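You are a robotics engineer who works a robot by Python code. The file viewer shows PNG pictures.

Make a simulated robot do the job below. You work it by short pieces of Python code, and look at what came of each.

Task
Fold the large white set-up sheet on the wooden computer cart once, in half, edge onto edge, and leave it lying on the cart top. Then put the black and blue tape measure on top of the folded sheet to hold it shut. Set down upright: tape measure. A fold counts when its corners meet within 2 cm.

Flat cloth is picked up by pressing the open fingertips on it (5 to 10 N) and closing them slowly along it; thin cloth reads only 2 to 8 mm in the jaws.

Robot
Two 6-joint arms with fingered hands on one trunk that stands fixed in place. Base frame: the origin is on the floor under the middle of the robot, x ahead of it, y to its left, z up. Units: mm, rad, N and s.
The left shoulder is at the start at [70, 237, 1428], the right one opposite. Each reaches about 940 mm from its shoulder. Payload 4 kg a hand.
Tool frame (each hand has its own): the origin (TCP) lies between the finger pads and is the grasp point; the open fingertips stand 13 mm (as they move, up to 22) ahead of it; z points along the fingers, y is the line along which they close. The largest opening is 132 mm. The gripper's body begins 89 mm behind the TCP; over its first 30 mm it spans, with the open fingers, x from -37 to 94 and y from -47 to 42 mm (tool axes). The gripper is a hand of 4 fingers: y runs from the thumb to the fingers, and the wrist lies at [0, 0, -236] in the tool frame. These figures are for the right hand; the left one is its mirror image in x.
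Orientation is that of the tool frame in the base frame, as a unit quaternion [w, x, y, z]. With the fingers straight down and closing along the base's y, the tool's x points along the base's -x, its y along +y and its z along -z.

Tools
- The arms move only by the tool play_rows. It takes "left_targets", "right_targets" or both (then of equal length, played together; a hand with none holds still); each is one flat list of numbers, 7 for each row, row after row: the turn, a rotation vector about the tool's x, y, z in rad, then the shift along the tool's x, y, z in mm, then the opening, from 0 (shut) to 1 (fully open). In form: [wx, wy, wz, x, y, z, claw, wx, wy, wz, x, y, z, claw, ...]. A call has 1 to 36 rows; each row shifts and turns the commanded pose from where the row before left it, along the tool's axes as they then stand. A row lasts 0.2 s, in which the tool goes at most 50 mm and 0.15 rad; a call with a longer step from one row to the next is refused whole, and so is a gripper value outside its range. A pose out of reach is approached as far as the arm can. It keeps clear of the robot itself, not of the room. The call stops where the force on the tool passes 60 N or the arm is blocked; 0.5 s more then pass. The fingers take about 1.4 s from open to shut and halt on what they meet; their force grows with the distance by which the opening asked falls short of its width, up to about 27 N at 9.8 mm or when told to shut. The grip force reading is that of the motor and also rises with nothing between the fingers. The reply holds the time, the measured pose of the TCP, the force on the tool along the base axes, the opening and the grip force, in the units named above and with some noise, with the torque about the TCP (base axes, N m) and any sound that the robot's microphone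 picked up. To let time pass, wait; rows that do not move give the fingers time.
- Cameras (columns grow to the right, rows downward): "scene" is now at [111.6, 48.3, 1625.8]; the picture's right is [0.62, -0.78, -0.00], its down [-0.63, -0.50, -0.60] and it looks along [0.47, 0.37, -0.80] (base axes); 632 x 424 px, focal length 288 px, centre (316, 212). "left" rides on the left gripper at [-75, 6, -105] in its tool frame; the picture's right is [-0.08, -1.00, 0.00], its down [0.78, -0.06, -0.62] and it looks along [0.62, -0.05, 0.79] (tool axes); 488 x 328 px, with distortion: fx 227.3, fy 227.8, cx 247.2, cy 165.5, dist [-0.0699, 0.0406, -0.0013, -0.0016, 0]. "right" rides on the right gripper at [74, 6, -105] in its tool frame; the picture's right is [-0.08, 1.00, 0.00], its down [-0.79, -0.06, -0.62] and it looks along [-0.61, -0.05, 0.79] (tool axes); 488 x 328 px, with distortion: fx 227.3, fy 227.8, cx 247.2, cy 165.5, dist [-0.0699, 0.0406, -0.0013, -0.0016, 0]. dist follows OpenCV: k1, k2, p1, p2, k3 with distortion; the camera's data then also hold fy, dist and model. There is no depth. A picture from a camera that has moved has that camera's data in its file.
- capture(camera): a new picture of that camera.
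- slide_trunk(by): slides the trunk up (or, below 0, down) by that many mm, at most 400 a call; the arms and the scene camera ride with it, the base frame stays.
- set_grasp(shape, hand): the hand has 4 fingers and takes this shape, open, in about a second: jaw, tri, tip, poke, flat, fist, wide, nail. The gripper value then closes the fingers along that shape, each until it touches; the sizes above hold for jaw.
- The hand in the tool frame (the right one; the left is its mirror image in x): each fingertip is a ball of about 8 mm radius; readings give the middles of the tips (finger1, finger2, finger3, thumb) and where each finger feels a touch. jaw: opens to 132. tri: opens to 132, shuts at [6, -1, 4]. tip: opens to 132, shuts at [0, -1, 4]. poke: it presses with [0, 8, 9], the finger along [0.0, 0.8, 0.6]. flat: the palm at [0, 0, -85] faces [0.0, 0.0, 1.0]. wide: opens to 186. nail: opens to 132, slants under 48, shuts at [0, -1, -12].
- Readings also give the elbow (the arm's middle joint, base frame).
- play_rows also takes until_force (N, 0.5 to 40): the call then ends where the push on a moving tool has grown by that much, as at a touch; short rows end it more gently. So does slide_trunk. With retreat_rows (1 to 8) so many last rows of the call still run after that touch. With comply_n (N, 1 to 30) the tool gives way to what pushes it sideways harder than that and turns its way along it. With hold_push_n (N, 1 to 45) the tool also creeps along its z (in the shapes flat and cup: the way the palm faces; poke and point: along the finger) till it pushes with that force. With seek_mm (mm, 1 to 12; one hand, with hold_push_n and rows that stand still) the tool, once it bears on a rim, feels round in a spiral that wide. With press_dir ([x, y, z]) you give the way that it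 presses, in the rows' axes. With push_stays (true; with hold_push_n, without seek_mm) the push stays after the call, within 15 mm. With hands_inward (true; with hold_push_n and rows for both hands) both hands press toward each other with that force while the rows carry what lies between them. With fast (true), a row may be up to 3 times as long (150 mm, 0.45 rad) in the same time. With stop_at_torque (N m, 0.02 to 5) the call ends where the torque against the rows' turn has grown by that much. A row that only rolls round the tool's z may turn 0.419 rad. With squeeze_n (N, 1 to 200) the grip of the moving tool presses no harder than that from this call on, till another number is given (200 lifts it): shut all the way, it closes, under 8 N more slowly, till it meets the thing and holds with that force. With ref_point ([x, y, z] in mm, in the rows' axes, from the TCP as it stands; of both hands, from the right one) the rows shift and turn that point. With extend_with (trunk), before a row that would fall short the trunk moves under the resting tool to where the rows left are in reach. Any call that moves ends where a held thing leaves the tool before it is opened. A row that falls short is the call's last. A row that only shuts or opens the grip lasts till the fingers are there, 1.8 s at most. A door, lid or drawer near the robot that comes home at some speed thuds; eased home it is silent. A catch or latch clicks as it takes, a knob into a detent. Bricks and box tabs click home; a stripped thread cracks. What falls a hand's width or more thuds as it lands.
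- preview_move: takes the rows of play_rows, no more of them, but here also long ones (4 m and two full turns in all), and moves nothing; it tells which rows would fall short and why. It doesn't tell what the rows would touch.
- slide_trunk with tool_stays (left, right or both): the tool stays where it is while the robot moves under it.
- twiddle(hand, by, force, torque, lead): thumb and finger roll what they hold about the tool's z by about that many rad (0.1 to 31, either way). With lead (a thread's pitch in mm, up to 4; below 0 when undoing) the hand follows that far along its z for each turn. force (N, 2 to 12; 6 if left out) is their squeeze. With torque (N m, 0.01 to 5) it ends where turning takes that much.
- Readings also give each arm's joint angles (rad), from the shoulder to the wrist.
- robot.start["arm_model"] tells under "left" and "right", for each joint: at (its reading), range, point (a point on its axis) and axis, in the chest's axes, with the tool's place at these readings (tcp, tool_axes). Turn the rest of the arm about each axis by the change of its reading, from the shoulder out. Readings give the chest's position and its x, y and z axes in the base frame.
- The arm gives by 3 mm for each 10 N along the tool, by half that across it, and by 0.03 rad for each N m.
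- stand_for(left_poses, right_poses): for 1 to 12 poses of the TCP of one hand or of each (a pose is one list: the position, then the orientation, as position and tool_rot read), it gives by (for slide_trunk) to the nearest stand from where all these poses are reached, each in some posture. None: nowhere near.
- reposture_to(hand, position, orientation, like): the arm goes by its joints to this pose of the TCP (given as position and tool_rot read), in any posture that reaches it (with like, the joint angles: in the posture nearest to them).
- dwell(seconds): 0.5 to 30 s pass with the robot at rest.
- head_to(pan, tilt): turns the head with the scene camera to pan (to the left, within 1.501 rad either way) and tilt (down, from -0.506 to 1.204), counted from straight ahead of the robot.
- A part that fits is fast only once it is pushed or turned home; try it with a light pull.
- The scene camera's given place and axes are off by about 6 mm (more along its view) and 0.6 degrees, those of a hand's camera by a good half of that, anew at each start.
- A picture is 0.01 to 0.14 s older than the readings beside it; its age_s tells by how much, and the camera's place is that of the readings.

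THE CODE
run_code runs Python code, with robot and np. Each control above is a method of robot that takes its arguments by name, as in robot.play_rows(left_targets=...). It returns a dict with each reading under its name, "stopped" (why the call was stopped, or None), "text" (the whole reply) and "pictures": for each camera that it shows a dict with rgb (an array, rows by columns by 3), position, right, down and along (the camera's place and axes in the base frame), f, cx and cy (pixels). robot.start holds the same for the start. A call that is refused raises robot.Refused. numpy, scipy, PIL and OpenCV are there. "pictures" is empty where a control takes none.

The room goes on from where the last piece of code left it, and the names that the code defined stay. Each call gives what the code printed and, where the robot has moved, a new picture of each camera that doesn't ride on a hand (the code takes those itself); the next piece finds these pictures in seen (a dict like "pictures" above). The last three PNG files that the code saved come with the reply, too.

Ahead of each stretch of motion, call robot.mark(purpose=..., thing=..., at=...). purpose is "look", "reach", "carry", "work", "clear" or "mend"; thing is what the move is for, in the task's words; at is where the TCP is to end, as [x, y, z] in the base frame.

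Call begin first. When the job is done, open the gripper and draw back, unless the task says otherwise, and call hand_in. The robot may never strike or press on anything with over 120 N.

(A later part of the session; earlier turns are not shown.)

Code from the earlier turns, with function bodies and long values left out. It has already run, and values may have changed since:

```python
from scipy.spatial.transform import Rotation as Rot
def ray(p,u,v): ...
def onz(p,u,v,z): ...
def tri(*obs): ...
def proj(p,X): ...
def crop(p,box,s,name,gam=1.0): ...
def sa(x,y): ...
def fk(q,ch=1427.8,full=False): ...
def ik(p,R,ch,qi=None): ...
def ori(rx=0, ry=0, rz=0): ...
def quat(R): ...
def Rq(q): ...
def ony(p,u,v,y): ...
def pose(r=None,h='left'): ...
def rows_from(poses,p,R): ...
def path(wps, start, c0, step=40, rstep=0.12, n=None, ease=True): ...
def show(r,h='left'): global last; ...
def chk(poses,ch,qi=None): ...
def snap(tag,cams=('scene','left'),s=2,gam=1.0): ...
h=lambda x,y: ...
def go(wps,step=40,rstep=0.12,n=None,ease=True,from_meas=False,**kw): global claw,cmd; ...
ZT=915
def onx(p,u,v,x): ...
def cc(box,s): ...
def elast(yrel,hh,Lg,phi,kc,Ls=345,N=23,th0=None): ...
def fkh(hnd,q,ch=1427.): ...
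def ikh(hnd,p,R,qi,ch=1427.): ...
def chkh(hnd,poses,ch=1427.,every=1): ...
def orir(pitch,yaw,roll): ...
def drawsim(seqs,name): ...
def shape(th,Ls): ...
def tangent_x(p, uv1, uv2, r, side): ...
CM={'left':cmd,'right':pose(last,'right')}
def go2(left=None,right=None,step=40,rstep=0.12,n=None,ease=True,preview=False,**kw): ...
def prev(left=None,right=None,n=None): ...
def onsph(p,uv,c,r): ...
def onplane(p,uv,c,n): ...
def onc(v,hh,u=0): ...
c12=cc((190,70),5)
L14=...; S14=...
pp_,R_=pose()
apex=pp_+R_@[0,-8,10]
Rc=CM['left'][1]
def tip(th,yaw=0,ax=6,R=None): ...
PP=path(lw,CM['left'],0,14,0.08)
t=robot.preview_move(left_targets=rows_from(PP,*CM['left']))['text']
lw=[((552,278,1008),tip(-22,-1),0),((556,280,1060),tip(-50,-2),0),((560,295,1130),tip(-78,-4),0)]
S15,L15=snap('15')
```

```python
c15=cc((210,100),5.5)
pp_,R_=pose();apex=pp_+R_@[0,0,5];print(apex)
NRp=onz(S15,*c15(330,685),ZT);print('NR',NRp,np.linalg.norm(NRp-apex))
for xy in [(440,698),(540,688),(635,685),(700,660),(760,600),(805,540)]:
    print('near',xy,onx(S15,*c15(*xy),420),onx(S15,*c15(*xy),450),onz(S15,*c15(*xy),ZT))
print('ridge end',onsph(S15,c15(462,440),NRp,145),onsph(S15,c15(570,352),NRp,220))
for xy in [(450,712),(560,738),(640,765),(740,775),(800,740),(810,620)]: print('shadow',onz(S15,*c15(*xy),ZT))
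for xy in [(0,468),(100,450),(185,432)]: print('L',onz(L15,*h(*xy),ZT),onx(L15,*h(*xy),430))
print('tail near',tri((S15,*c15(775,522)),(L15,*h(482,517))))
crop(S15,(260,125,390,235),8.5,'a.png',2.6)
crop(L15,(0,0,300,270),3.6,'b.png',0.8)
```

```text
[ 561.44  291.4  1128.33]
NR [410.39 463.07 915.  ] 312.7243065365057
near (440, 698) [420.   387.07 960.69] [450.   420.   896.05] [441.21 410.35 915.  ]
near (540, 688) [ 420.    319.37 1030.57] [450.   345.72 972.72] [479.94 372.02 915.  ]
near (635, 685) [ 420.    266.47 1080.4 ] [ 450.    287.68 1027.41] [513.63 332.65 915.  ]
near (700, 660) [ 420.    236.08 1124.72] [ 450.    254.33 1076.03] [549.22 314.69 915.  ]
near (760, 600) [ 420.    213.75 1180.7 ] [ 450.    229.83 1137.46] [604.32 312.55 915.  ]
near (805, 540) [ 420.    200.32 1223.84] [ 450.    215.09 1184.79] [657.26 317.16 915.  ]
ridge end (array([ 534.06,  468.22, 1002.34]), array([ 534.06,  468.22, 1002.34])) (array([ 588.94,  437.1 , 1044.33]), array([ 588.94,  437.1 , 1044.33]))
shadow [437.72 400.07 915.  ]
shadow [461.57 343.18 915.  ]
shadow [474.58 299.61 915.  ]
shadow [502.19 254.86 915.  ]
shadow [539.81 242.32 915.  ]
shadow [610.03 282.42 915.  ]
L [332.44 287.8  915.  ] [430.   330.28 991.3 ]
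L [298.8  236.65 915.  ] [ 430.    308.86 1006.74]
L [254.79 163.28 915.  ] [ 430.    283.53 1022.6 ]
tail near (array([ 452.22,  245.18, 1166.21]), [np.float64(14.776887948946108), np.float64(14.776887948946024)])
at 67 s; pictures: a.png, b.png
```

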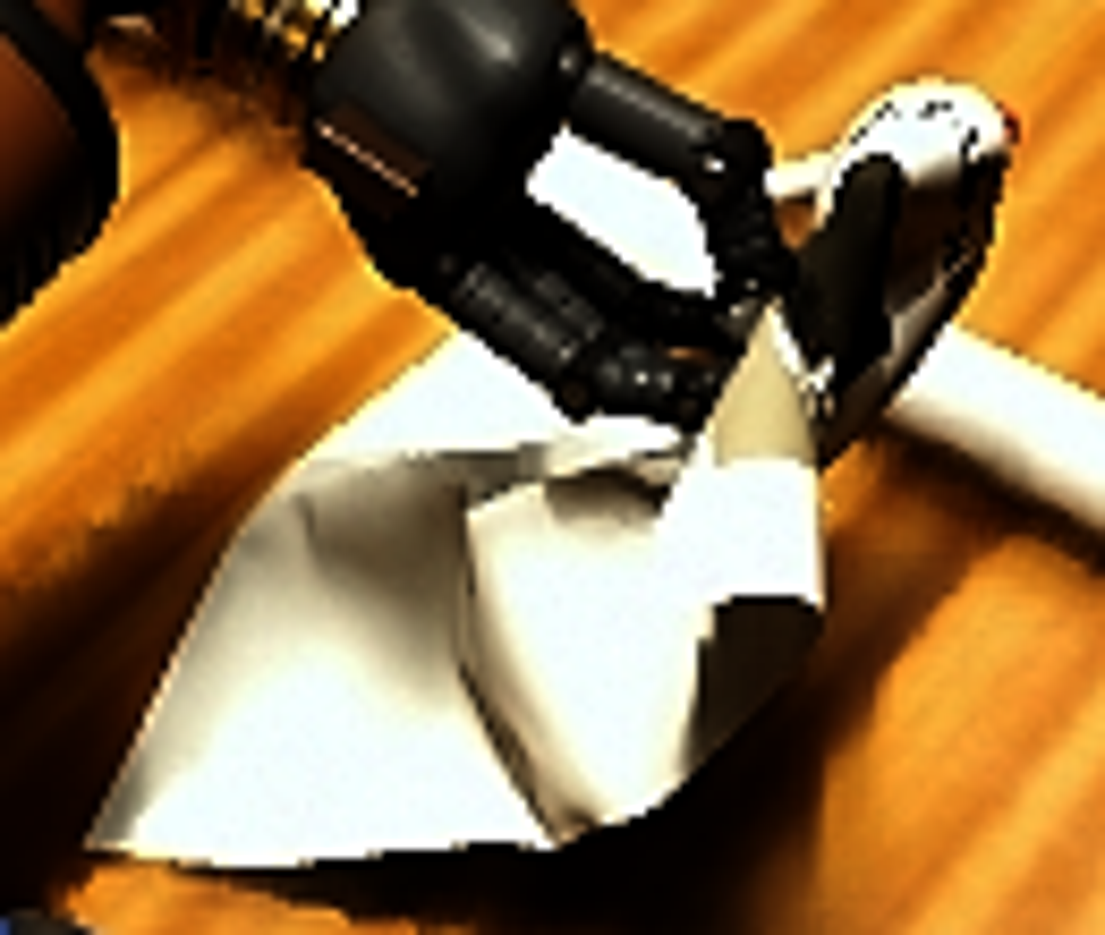

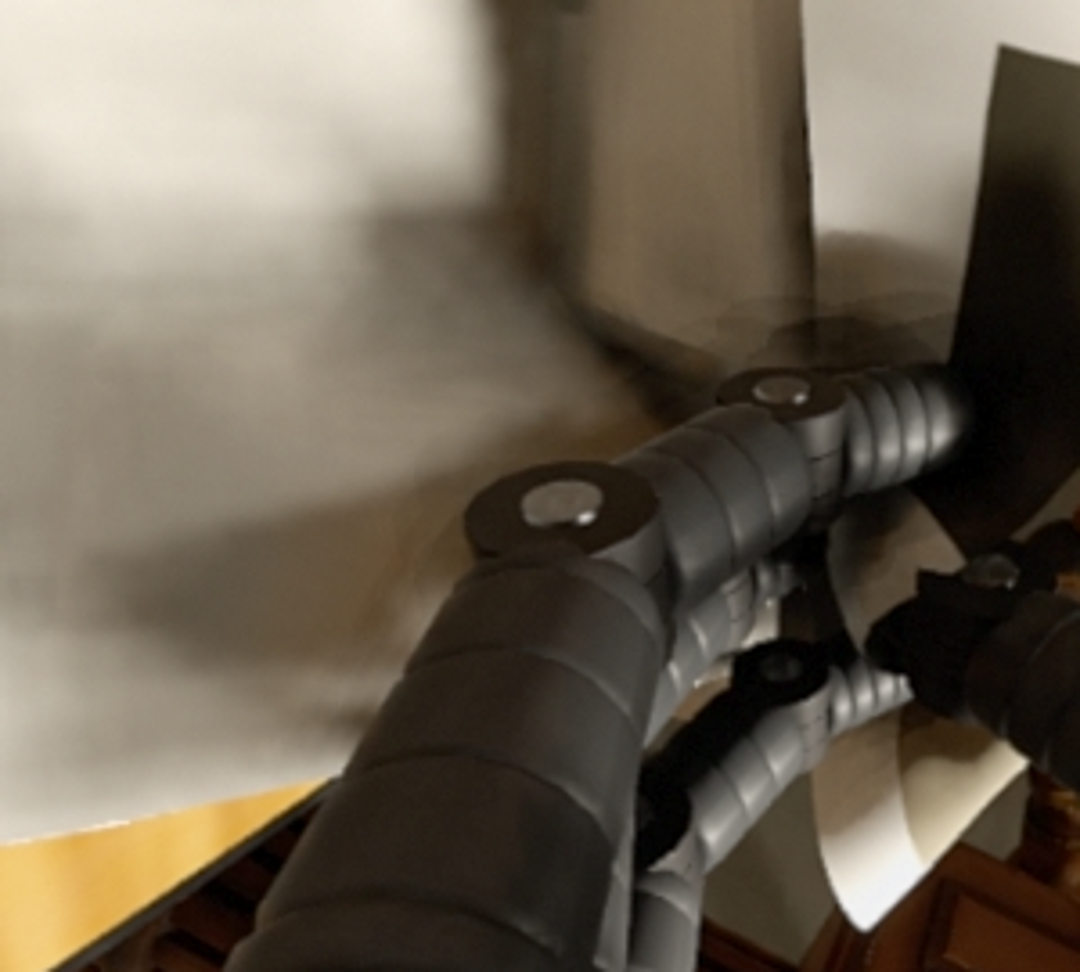

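```python
lw=[((558,330,1095),tip(-80,-4),0),((555,360,1030),tip(-78,-5),0)]
PP=path(lw,CM['left'],0,12,0.08)
t=robot.preview_move(left_targets=rows_from(PP,*CM['left']))['text'];print(len(PP),t[:250])
if 'every row' in t:
    r=go2(left=lw,step=12,rstep=0.08)
    S16,L16=snap('16')
    crop(S16,(230,120,400,270),6.5,'a.png',1.8)
```

```text
13 every row is in reach
left fingertips at the last pose, as now bent (base frame): [[578.0, 362.0, 1026.0], [552.0, 356.0, 1015.0], [535.0, 353.0, 1037.0], [555.0, 360.0, 1030.0]]
t 70.0 stopped None
  position [554.6, 361.2, 1029.0]
  tool_rot [-0.049, -0.163, 0.794, -0.584]
  wrist_force [-0.4, -1.0, 0.2]
  wrist_torque [0.03, 0.0, -0.01]
  finger_gap 0.0
  grip_force 12.6
  fingertips [[-23.5, -3.3, 3.3], [0.1, 13.1, 8.8], [22.4, -1.9, 3.3], [-0.4, 0.0, 0.5]]
  joint angles [0.449, 0.618, 0.0, 0.874, 1.765, -1.777, 1.637]
  chest [0.1, -0.8, 1427.0]
  > left joints allow a turn about the tool's z of: [4.538, -1.222]
at 70 s; pictures: scene, scene.png, left.png, a.png
```

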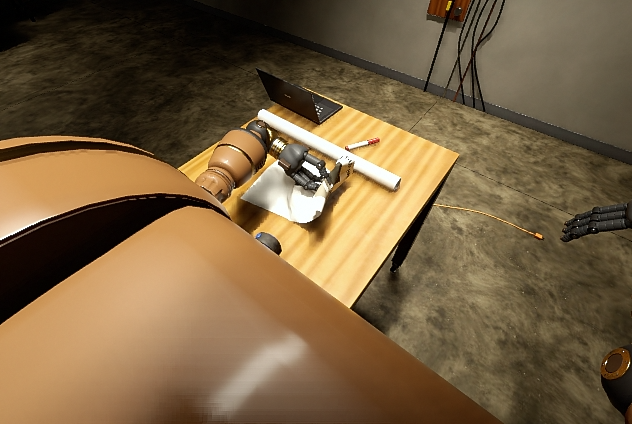

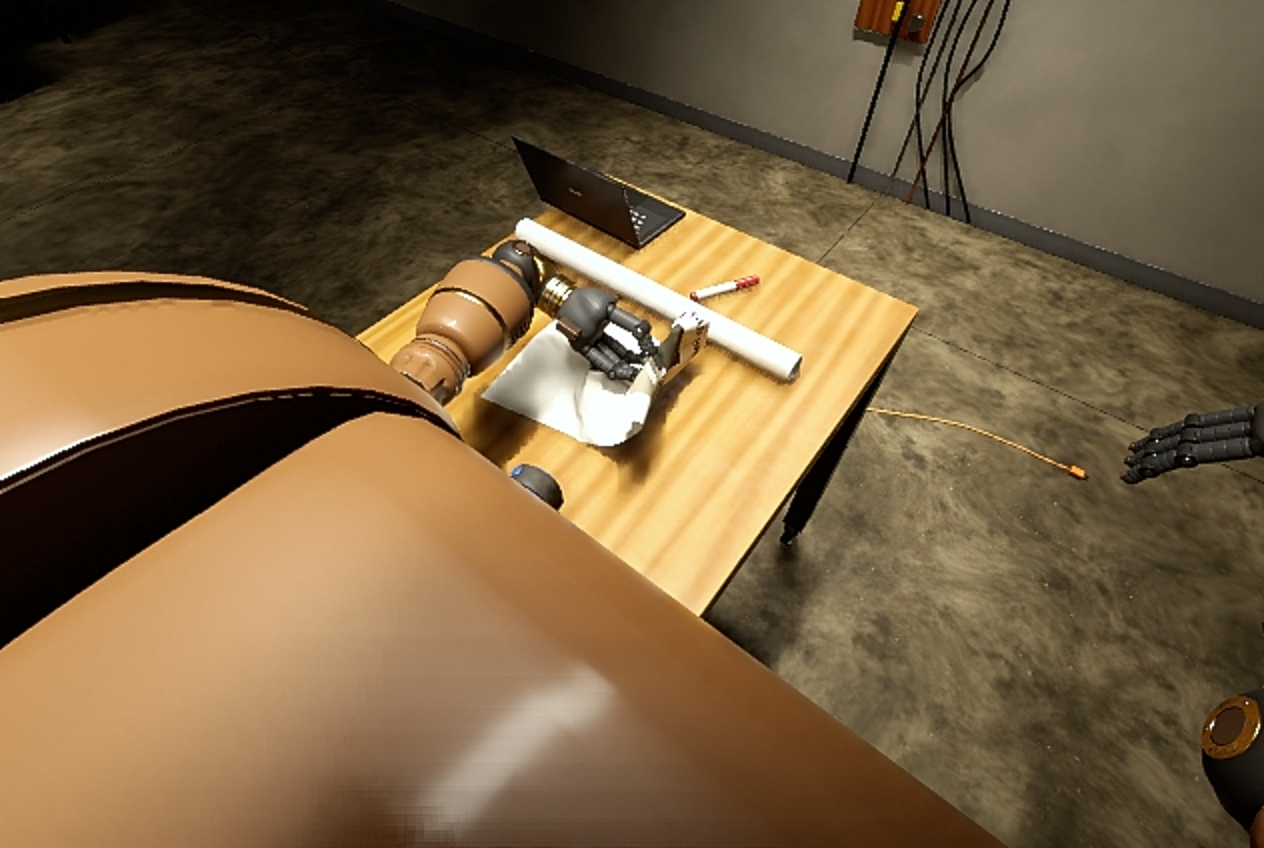

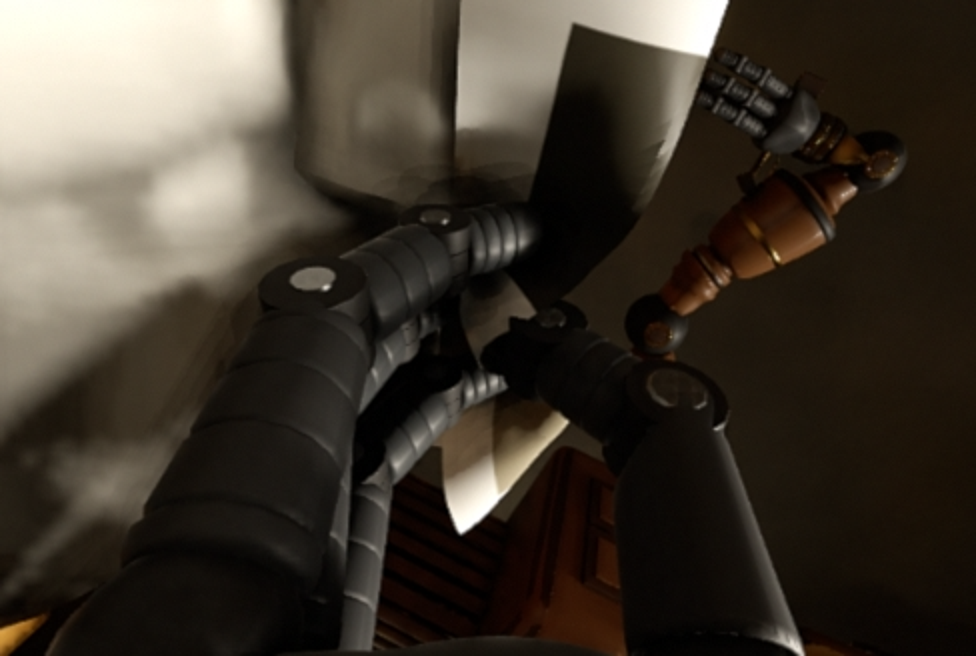

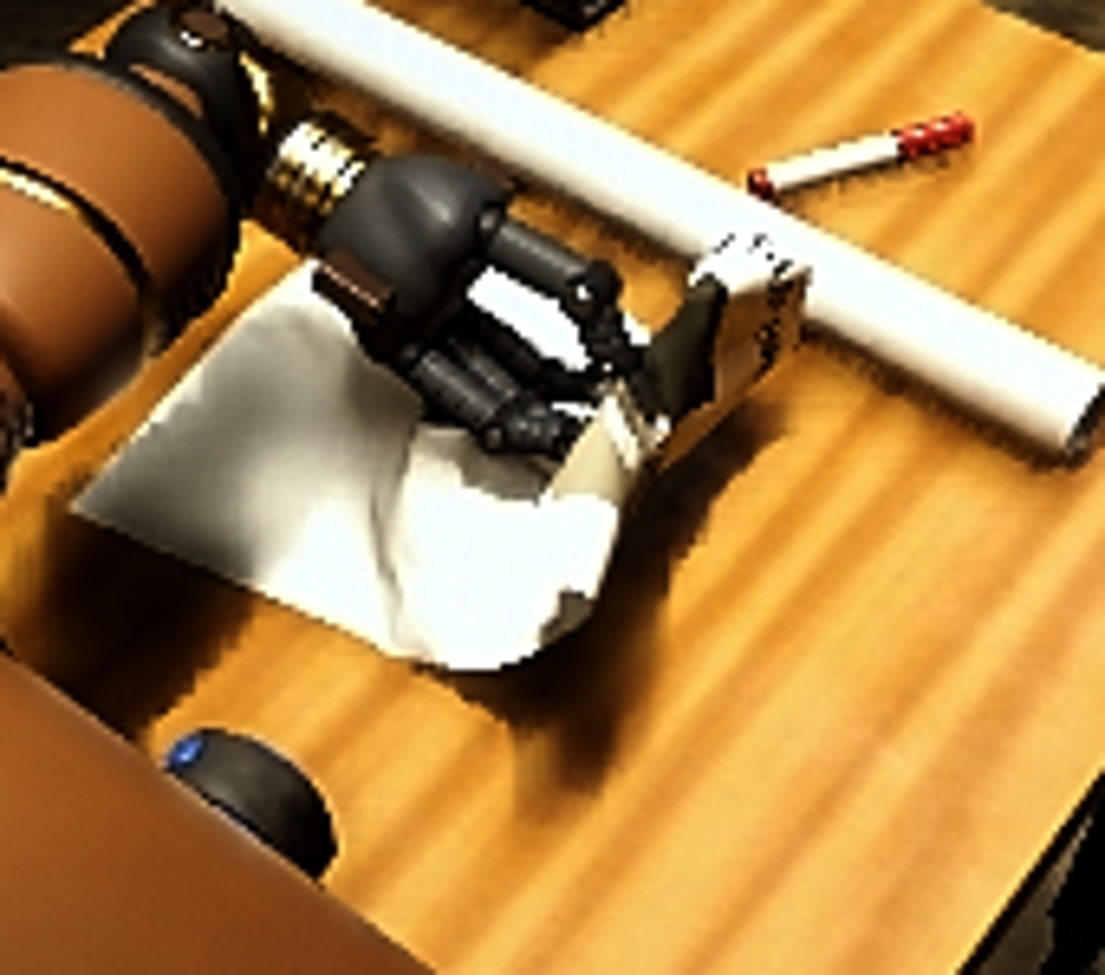

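```python
lw=[((556,315,1020),tip(-50,-5),0),((560,260,990),tip(-15,-6),0),((564,222,962),tip(12,-6),0)]
PP=path(lw,CM['left'],0,18,0.09)
t=robot.preview_move(left_targets=rows_from(PP,*CM['left']))['text'];print(len(PP),t[:250])
if 'every row' in t:
    robot.mark(purpose='mend',thing='set-up sheet',at=[564,222,962])
    r=go2(left=lw,step=18,rstep=0.09)
    S17,L17=snap('17')
    crop(S17,(230,120,400,270),6.5,'a.png',1.8)
```

```text
20 left hand would fall short: row 19, 20 (row 19: the arm would meet the robot's body; short by 5.0 mm and 0.052 rad; no clear posture reaches the last pose from here; it does with the tool turned by [-0.244, -0.07, -0.052] rad about the base axes; wit
at 70 s; pictures: scene
```

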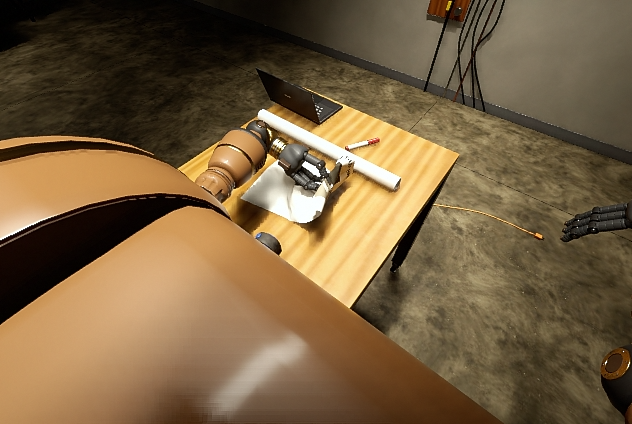

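```python
lw=[((556,315,1020),tip(-50,-5),0),((560,260,990),tip(-18,-6),0),((564,222,960),tip(6,-6),0)]
PP=path(lw,CM['left'],0,18,0.09)
t=robot.preview_move(left_targets=rows_from(PP,*CM['left']))['text'];print(len(PP),t[:250])
if 'every row' in t:
    robot.mark(purpose='mend',thing='set-up sheet',at=[564,222,960])
    r=go2(left=lw,step=18,rstep=0.09)
    S17,L17=snap('17')
    crop(S17,(230,120,400,270),6.5,'a.png',1.8)
```

```text
19 every row is in reach
left fingertips at the last pose, as now bent (base frame): [[587.0, 228.0, 959.0], [561.0, 238.0, 953.0], [543.0, 215.0, 952.0], [564.0, 223.0, 958.0]]
t 74.2 stopped None
  position [563.9, 224.0, 957.9]
  tool_rot [0.061, -0.15, 0.982, 0.094]
  wrist_force [0.0, 0.0, 0.7]
  wrist_torque [-0.02, 0.01, 0.01]
  finger_gap 0.0
  grip_force 11.9
  fingertips [[-23.5, -3.3, 3.3], [0.1, 13.1, 8.8], [23.0, -2.5, 2.0], [-0.4, 0.0, 0.5]]
  joint angles [0.318, -0.162, 0.0, 1.604, -0.377, -1.82, 1.806]
  chest [0.2, -0.9, 1427.0]
  > left joints allow a turn about the tool's z of: [4.712, -1.047]
at 74 s; pictures: scene, scene.png, left.png, a.png
```

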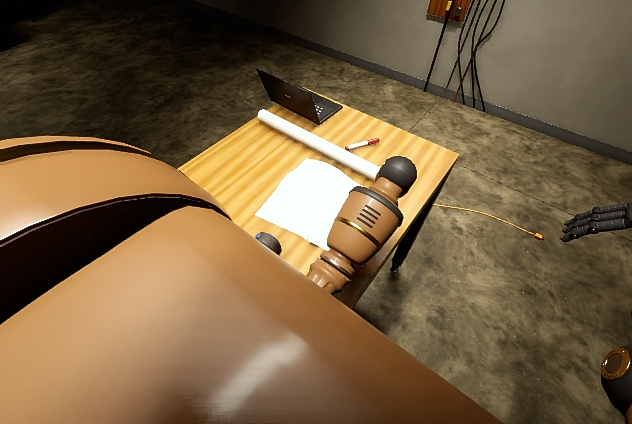

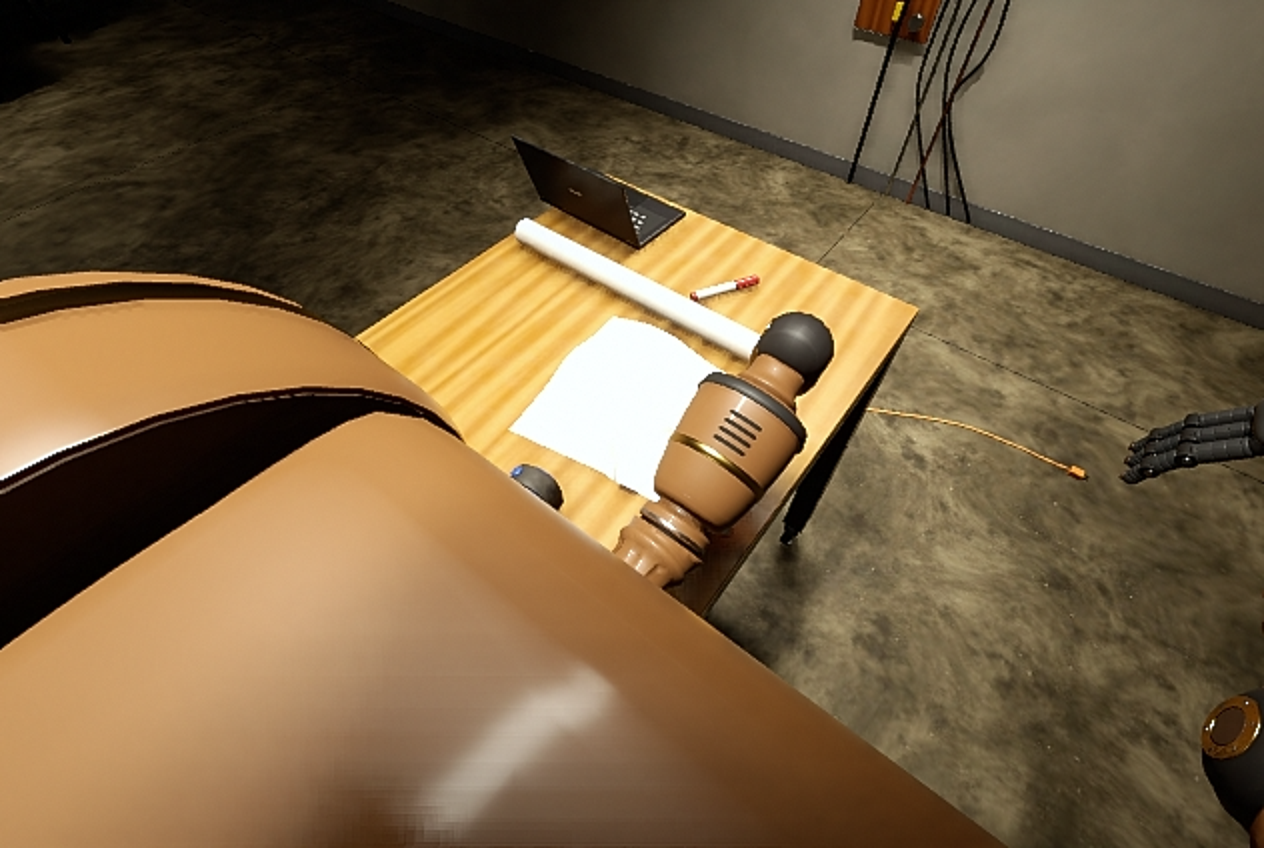

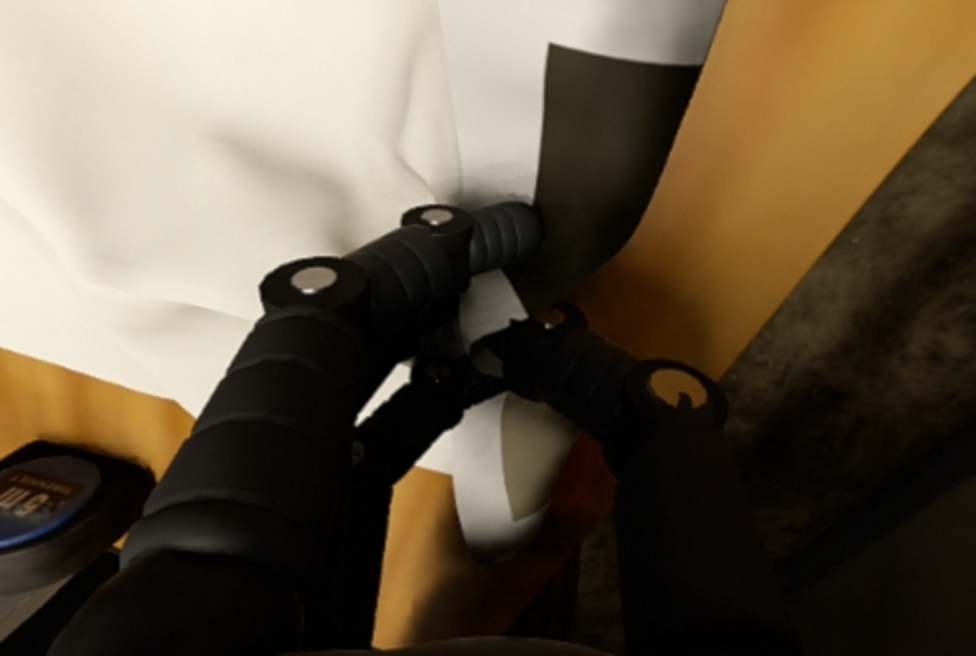

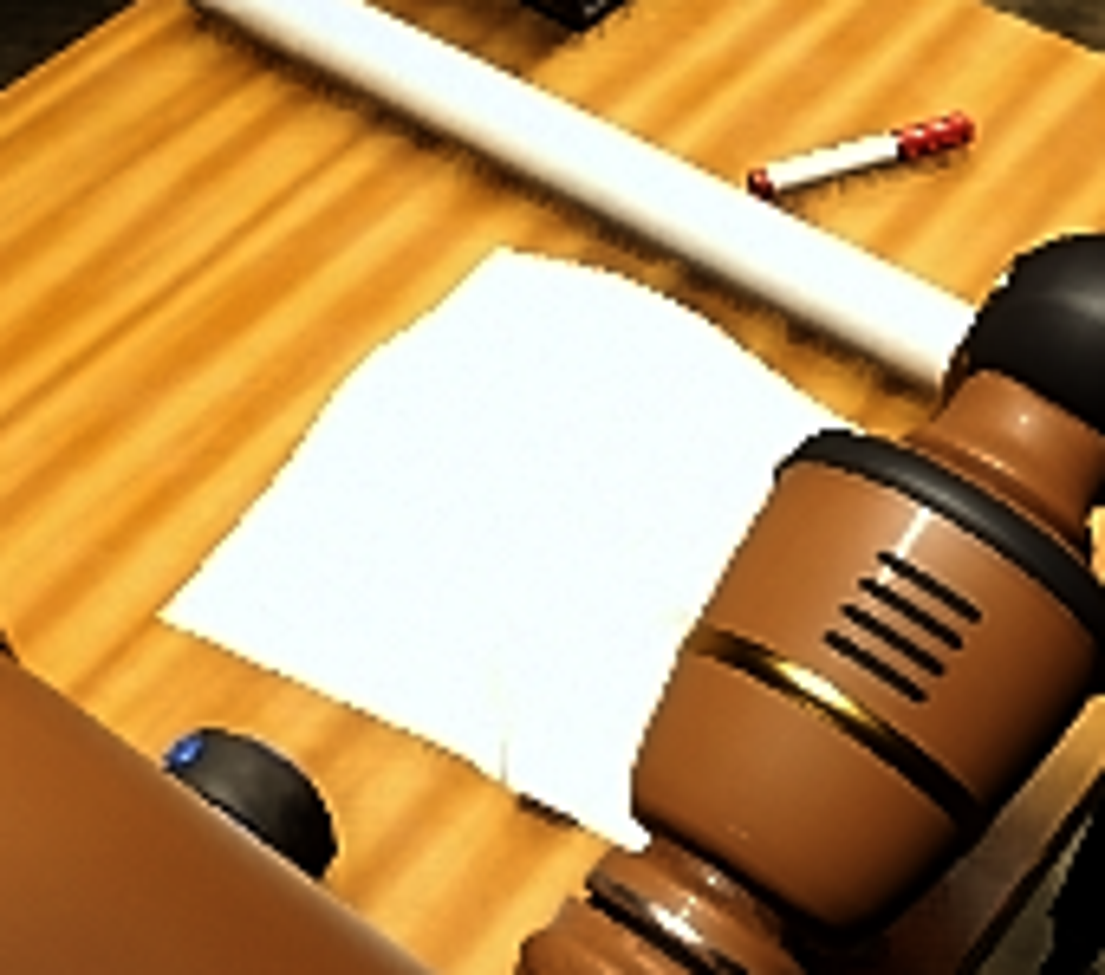

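```python
c17=cc((230,120),6.5)
print(onz(S17,*c17(158,615),ZT),onz(S17,*c17(502,247),ZT),onz(S17,*c17(520,795),ZT))
robot.mark(purpose='clear',thing='set-up sheet',at=[564,222,985])
r=go2(left=[((564,222,965),tip(6,-6),0.5),((564,222,985),tip(4,-6),1.0)],n=9,ease=False,squeeze_n=200)
S18,L18=snap('18')
```

```text
[407.28 526.72 915.  ] [705.15 561.13 915.  ] [436.8  329.79 915.  ]
t 76.6 stopped None
  position [564.8, 222.5, 983.9]
  tool_rot [0.06, -0.15, 0.984, 0.079]
  wrist_force [-1.0, 0.4, 0.7]
  wrist_torque [-0.03, -0.04, 0.0]
  finger_gap 120.4
  grip_force 0.1
  fingertips [[-23.2, 71.5, 6.3], [0.4, 71.6, 5.6], [23.4, 72.0, 6.7], [-0.1, -70.7, 4.7]]
  joint angles [0.34, -0.152, 0.0, 1.656, -0.34, -1.892, 1.796]
  chest [0.3, -0.8, 1427.0]
  > left joints allow a turn about the tool's z of: [4.712, -1.222]
at 77 s; pictures: scene, scene.png, left.png
```

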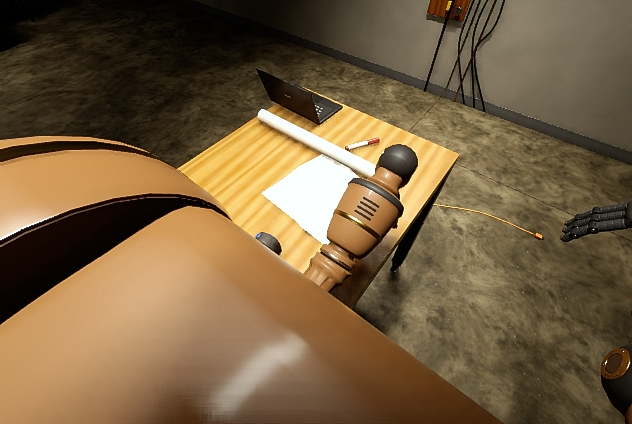

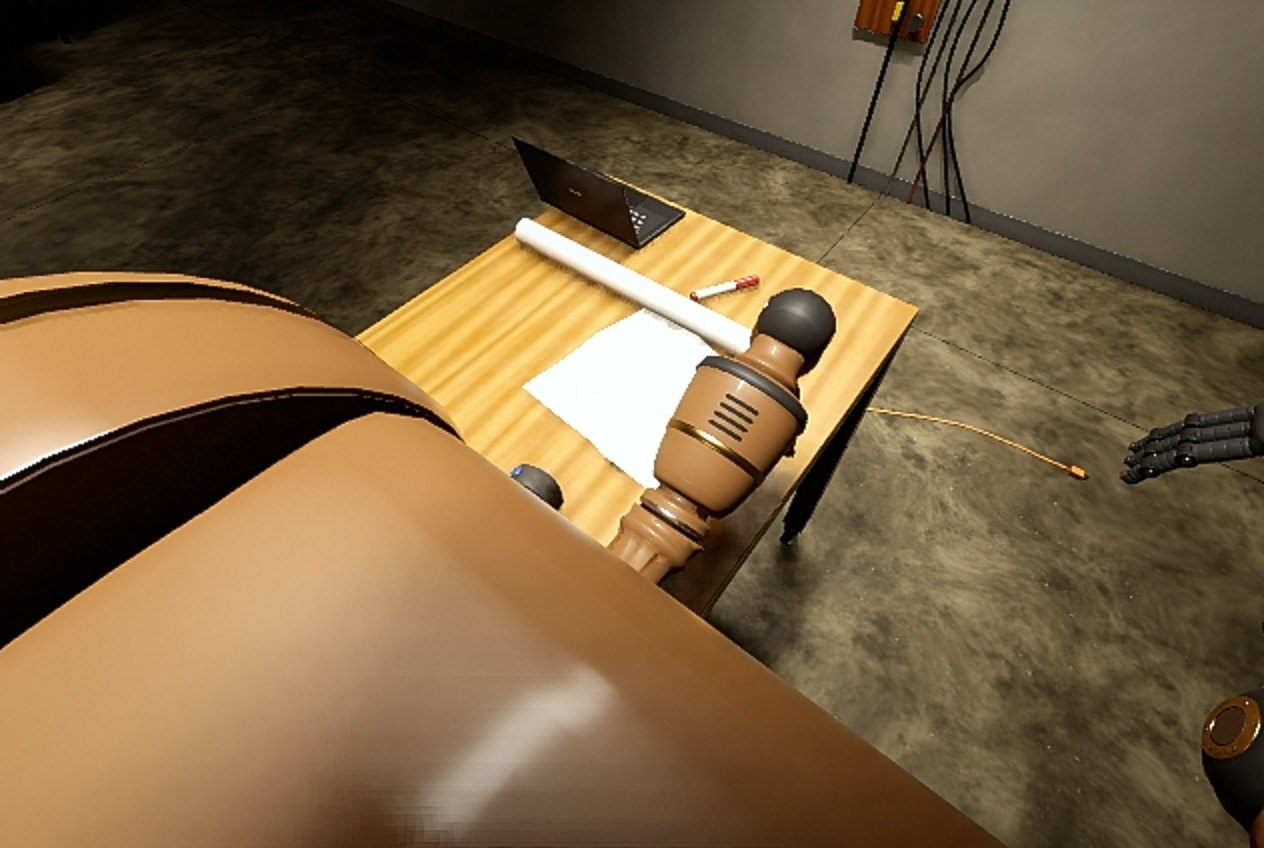

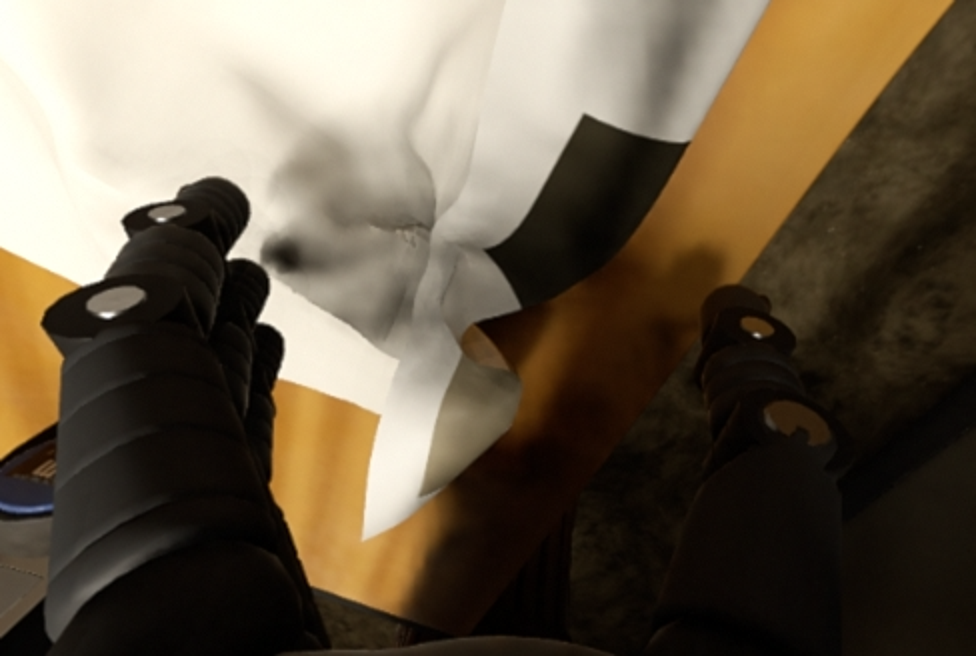

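```python
L18b=robot.capture(camera='left')['pictures']['left']
avg=np.mean([robot.capture(camera='left')['pictures']['left']['rgb'].astype(float) for i in range(4)],0)
A=dict(L18b);A['rgb']=avg.astype(np.uint8)
crop(A,(150,50,300,200),7,'a.png',1.0)
crop(A,(0,0,400,290),3,'b.png',2.2)
```

```text
at 77 s; pictures: a.png, b.png
```

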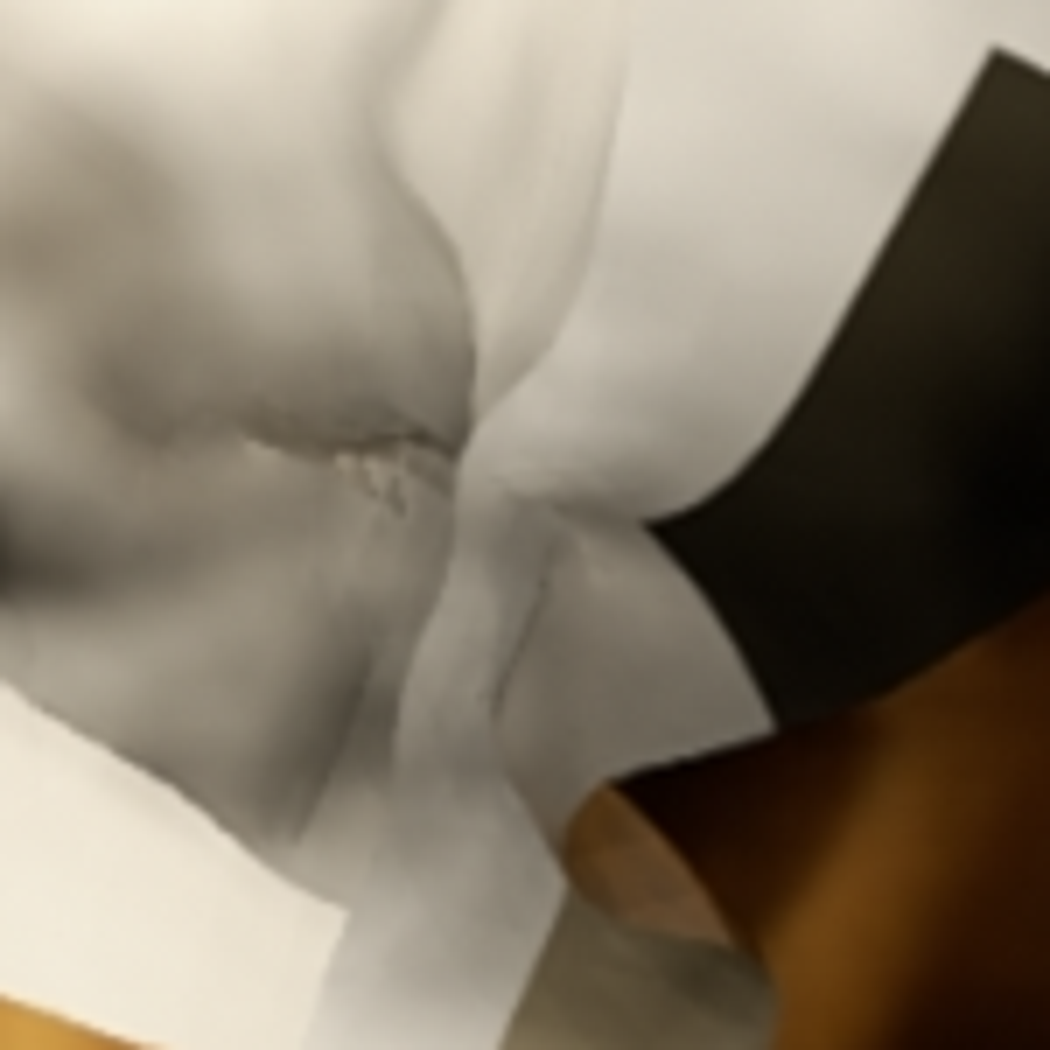

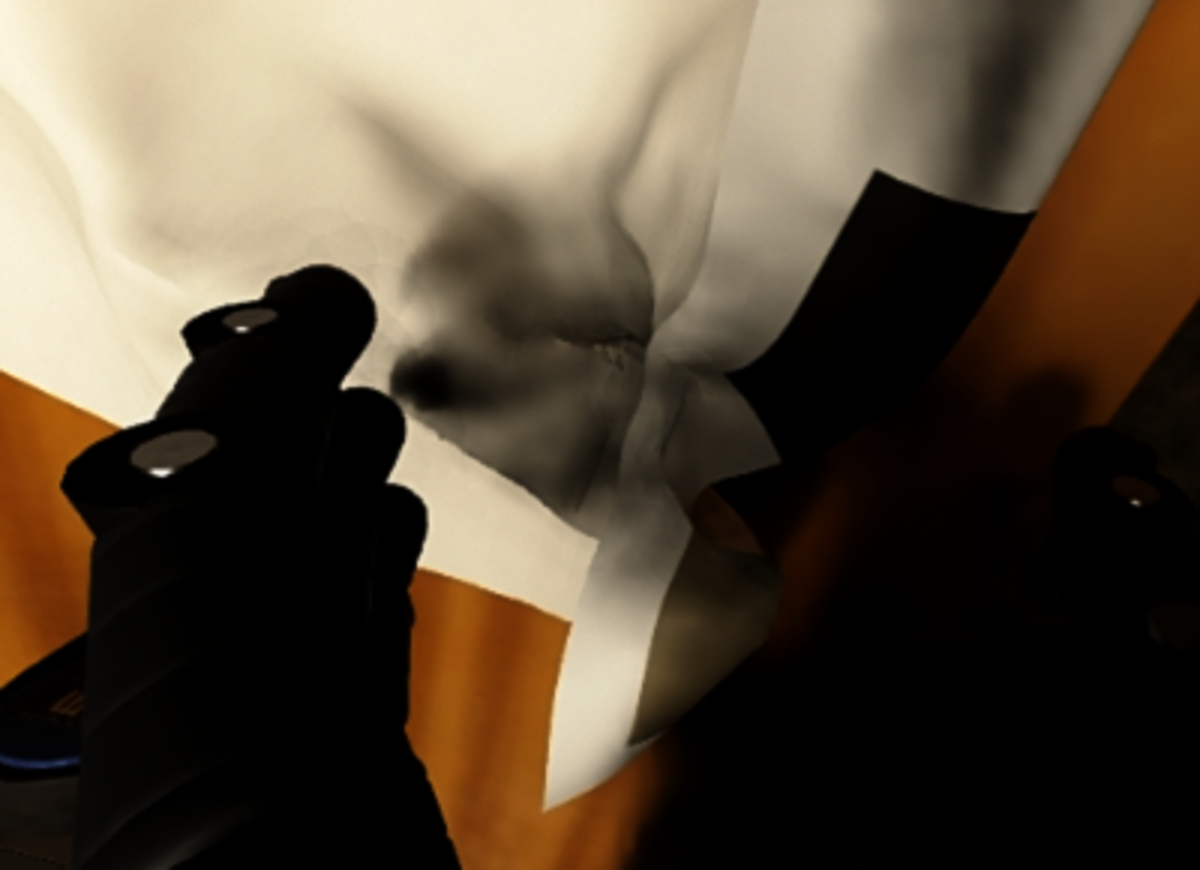

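```python
lw=[((575,260,1050),ori(0,12,10),1.0),((590,450,1095),ori(-25,10,0),1.0)]
PP=path(lw,CM['left'],1.0,35,0.1)
t=robot.preview_move(left_targets=rows_from(PP,*CM['left']))['text'];print(len(PP),t[:250])
if 'every row' in t:
    robot.mark(purpose='look',thing='set-up sheet',at=[590,450,1095])
    r=go2(left=lw,step=35,rstep=0.1)
    S19,L19=snap('19')
    crop(S19,(250,140,410,280),7,'a.png',2.5)
```

```text
10 every row is in reach
left fingertips at the last pose, as now bent (base frame): [[614.0, 517.0, 1064.0], [591.0, 515.0, 1059.0], [569.0, 513.0, 1056.0], [591.0, 383.0, 1121.0]]
t 79.4 stopped None
  position [589.9, 450.3, 1093.9]
  tool_rot [0.085, -0.019, 0.973, -0.215]
  wrist_force [-0.1, -1.3, 0.2]
  wrist_torque [-0.03, 0.01, 0.0]
  finger_gap 132.0
  grip_force 0.0
  fingertips [[-22.7, 73.2, 4.5], [0.2, 73.5, 4.7], [22.8, 74.2, 4.9], [-0.5, -76.5, 4.7]]
  joint angles [0.511, 0.744, 0.0, 1.356, 1.14, -1.775, 1.587]
  chest [0.2, -0.9, 1427.0]
  > left joints allow a turn about the tool's z of: [4.538, -1.396]
at 79 s; pictures: scene, scene.png, left.png, a.png
```

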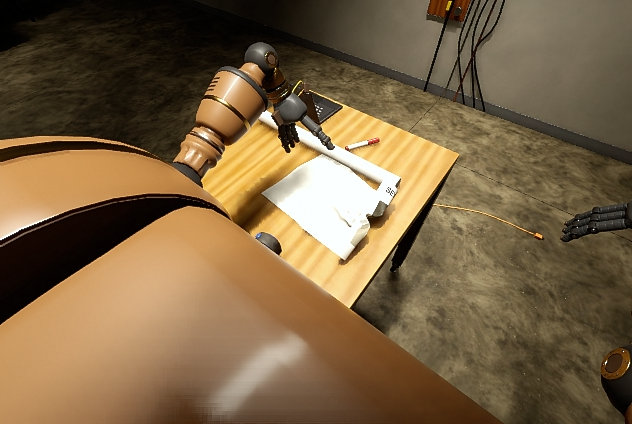

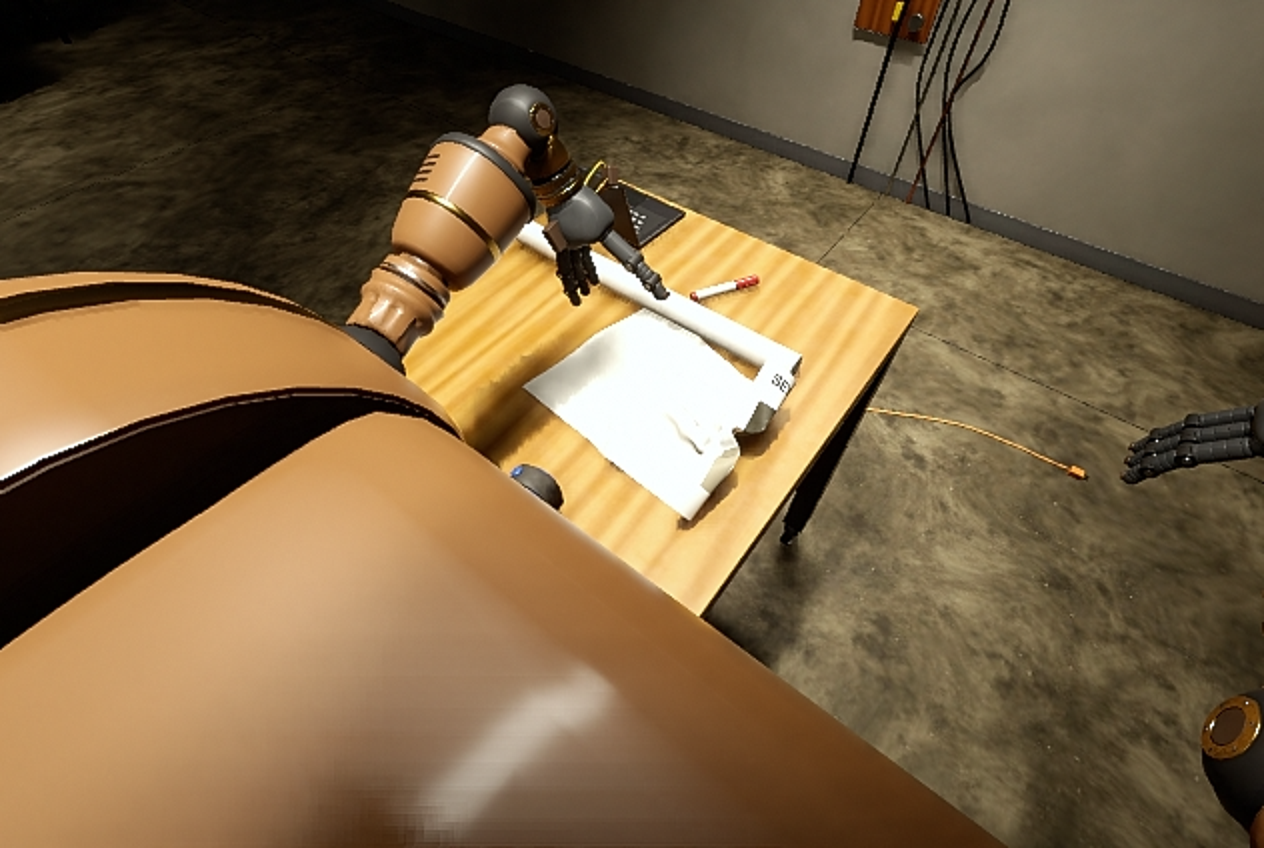

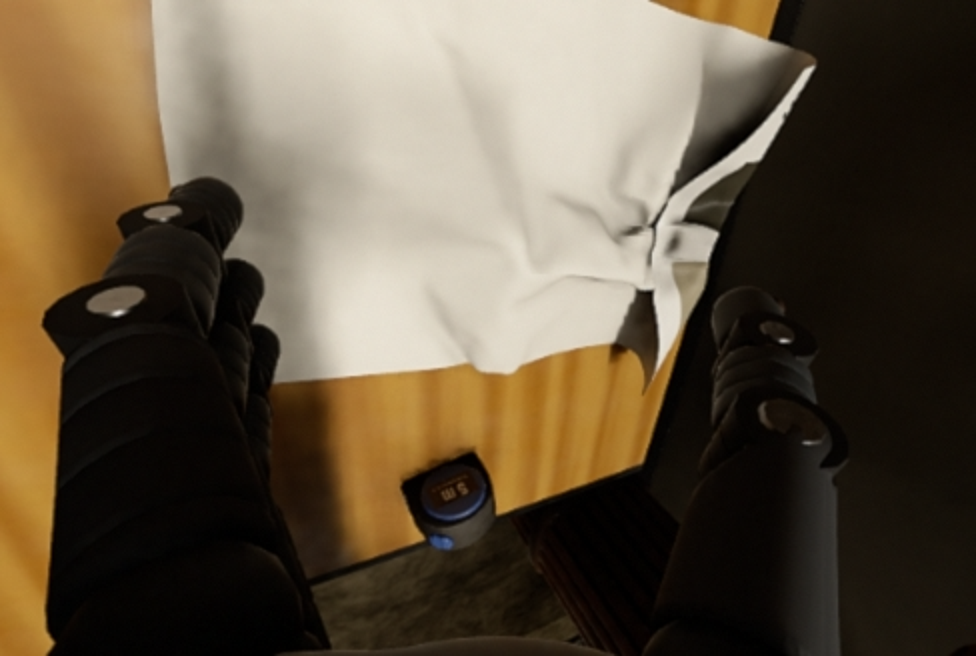

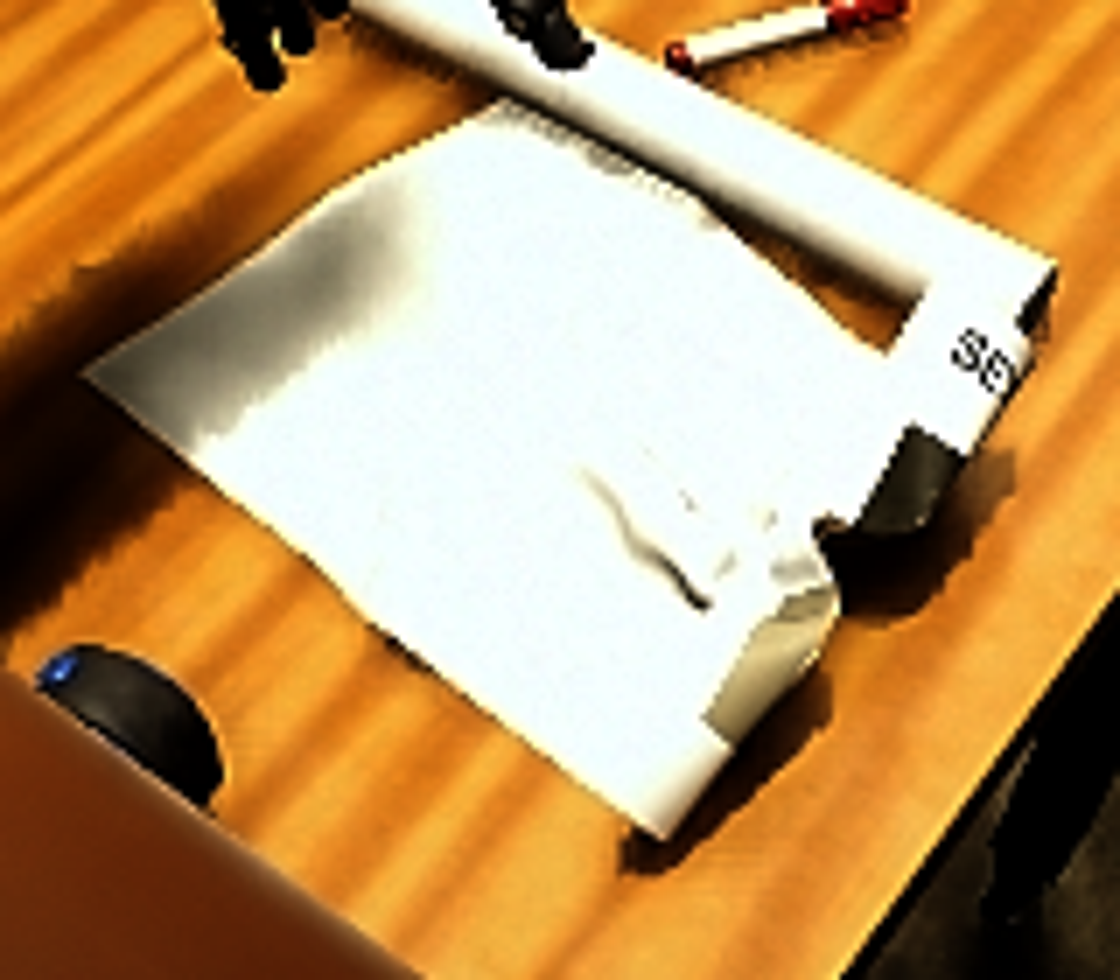

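```python
def avgcap(c,n=5):
    ps=[robot.capture(camera=c)['pictures'][c] for i in range(n)]
    A=dict(ps[-1]);A['rgb']=np.mean([p['rgb'].astype(float) for p in ps],0).round().astype(np.uint8);return A
S19,L19=avgcap('scene'),avgcap('left')
crop(L19,(270,0,420,210),5.5,'a.png',1.0)
crop(S19,(325,165,410,270),10,'b.png',1.6)
crop(L19,(60,0,420,220),3.3,'c.png',2.5)
```

```text
at 79 s; pictures: a.png, b.png, c.png
```

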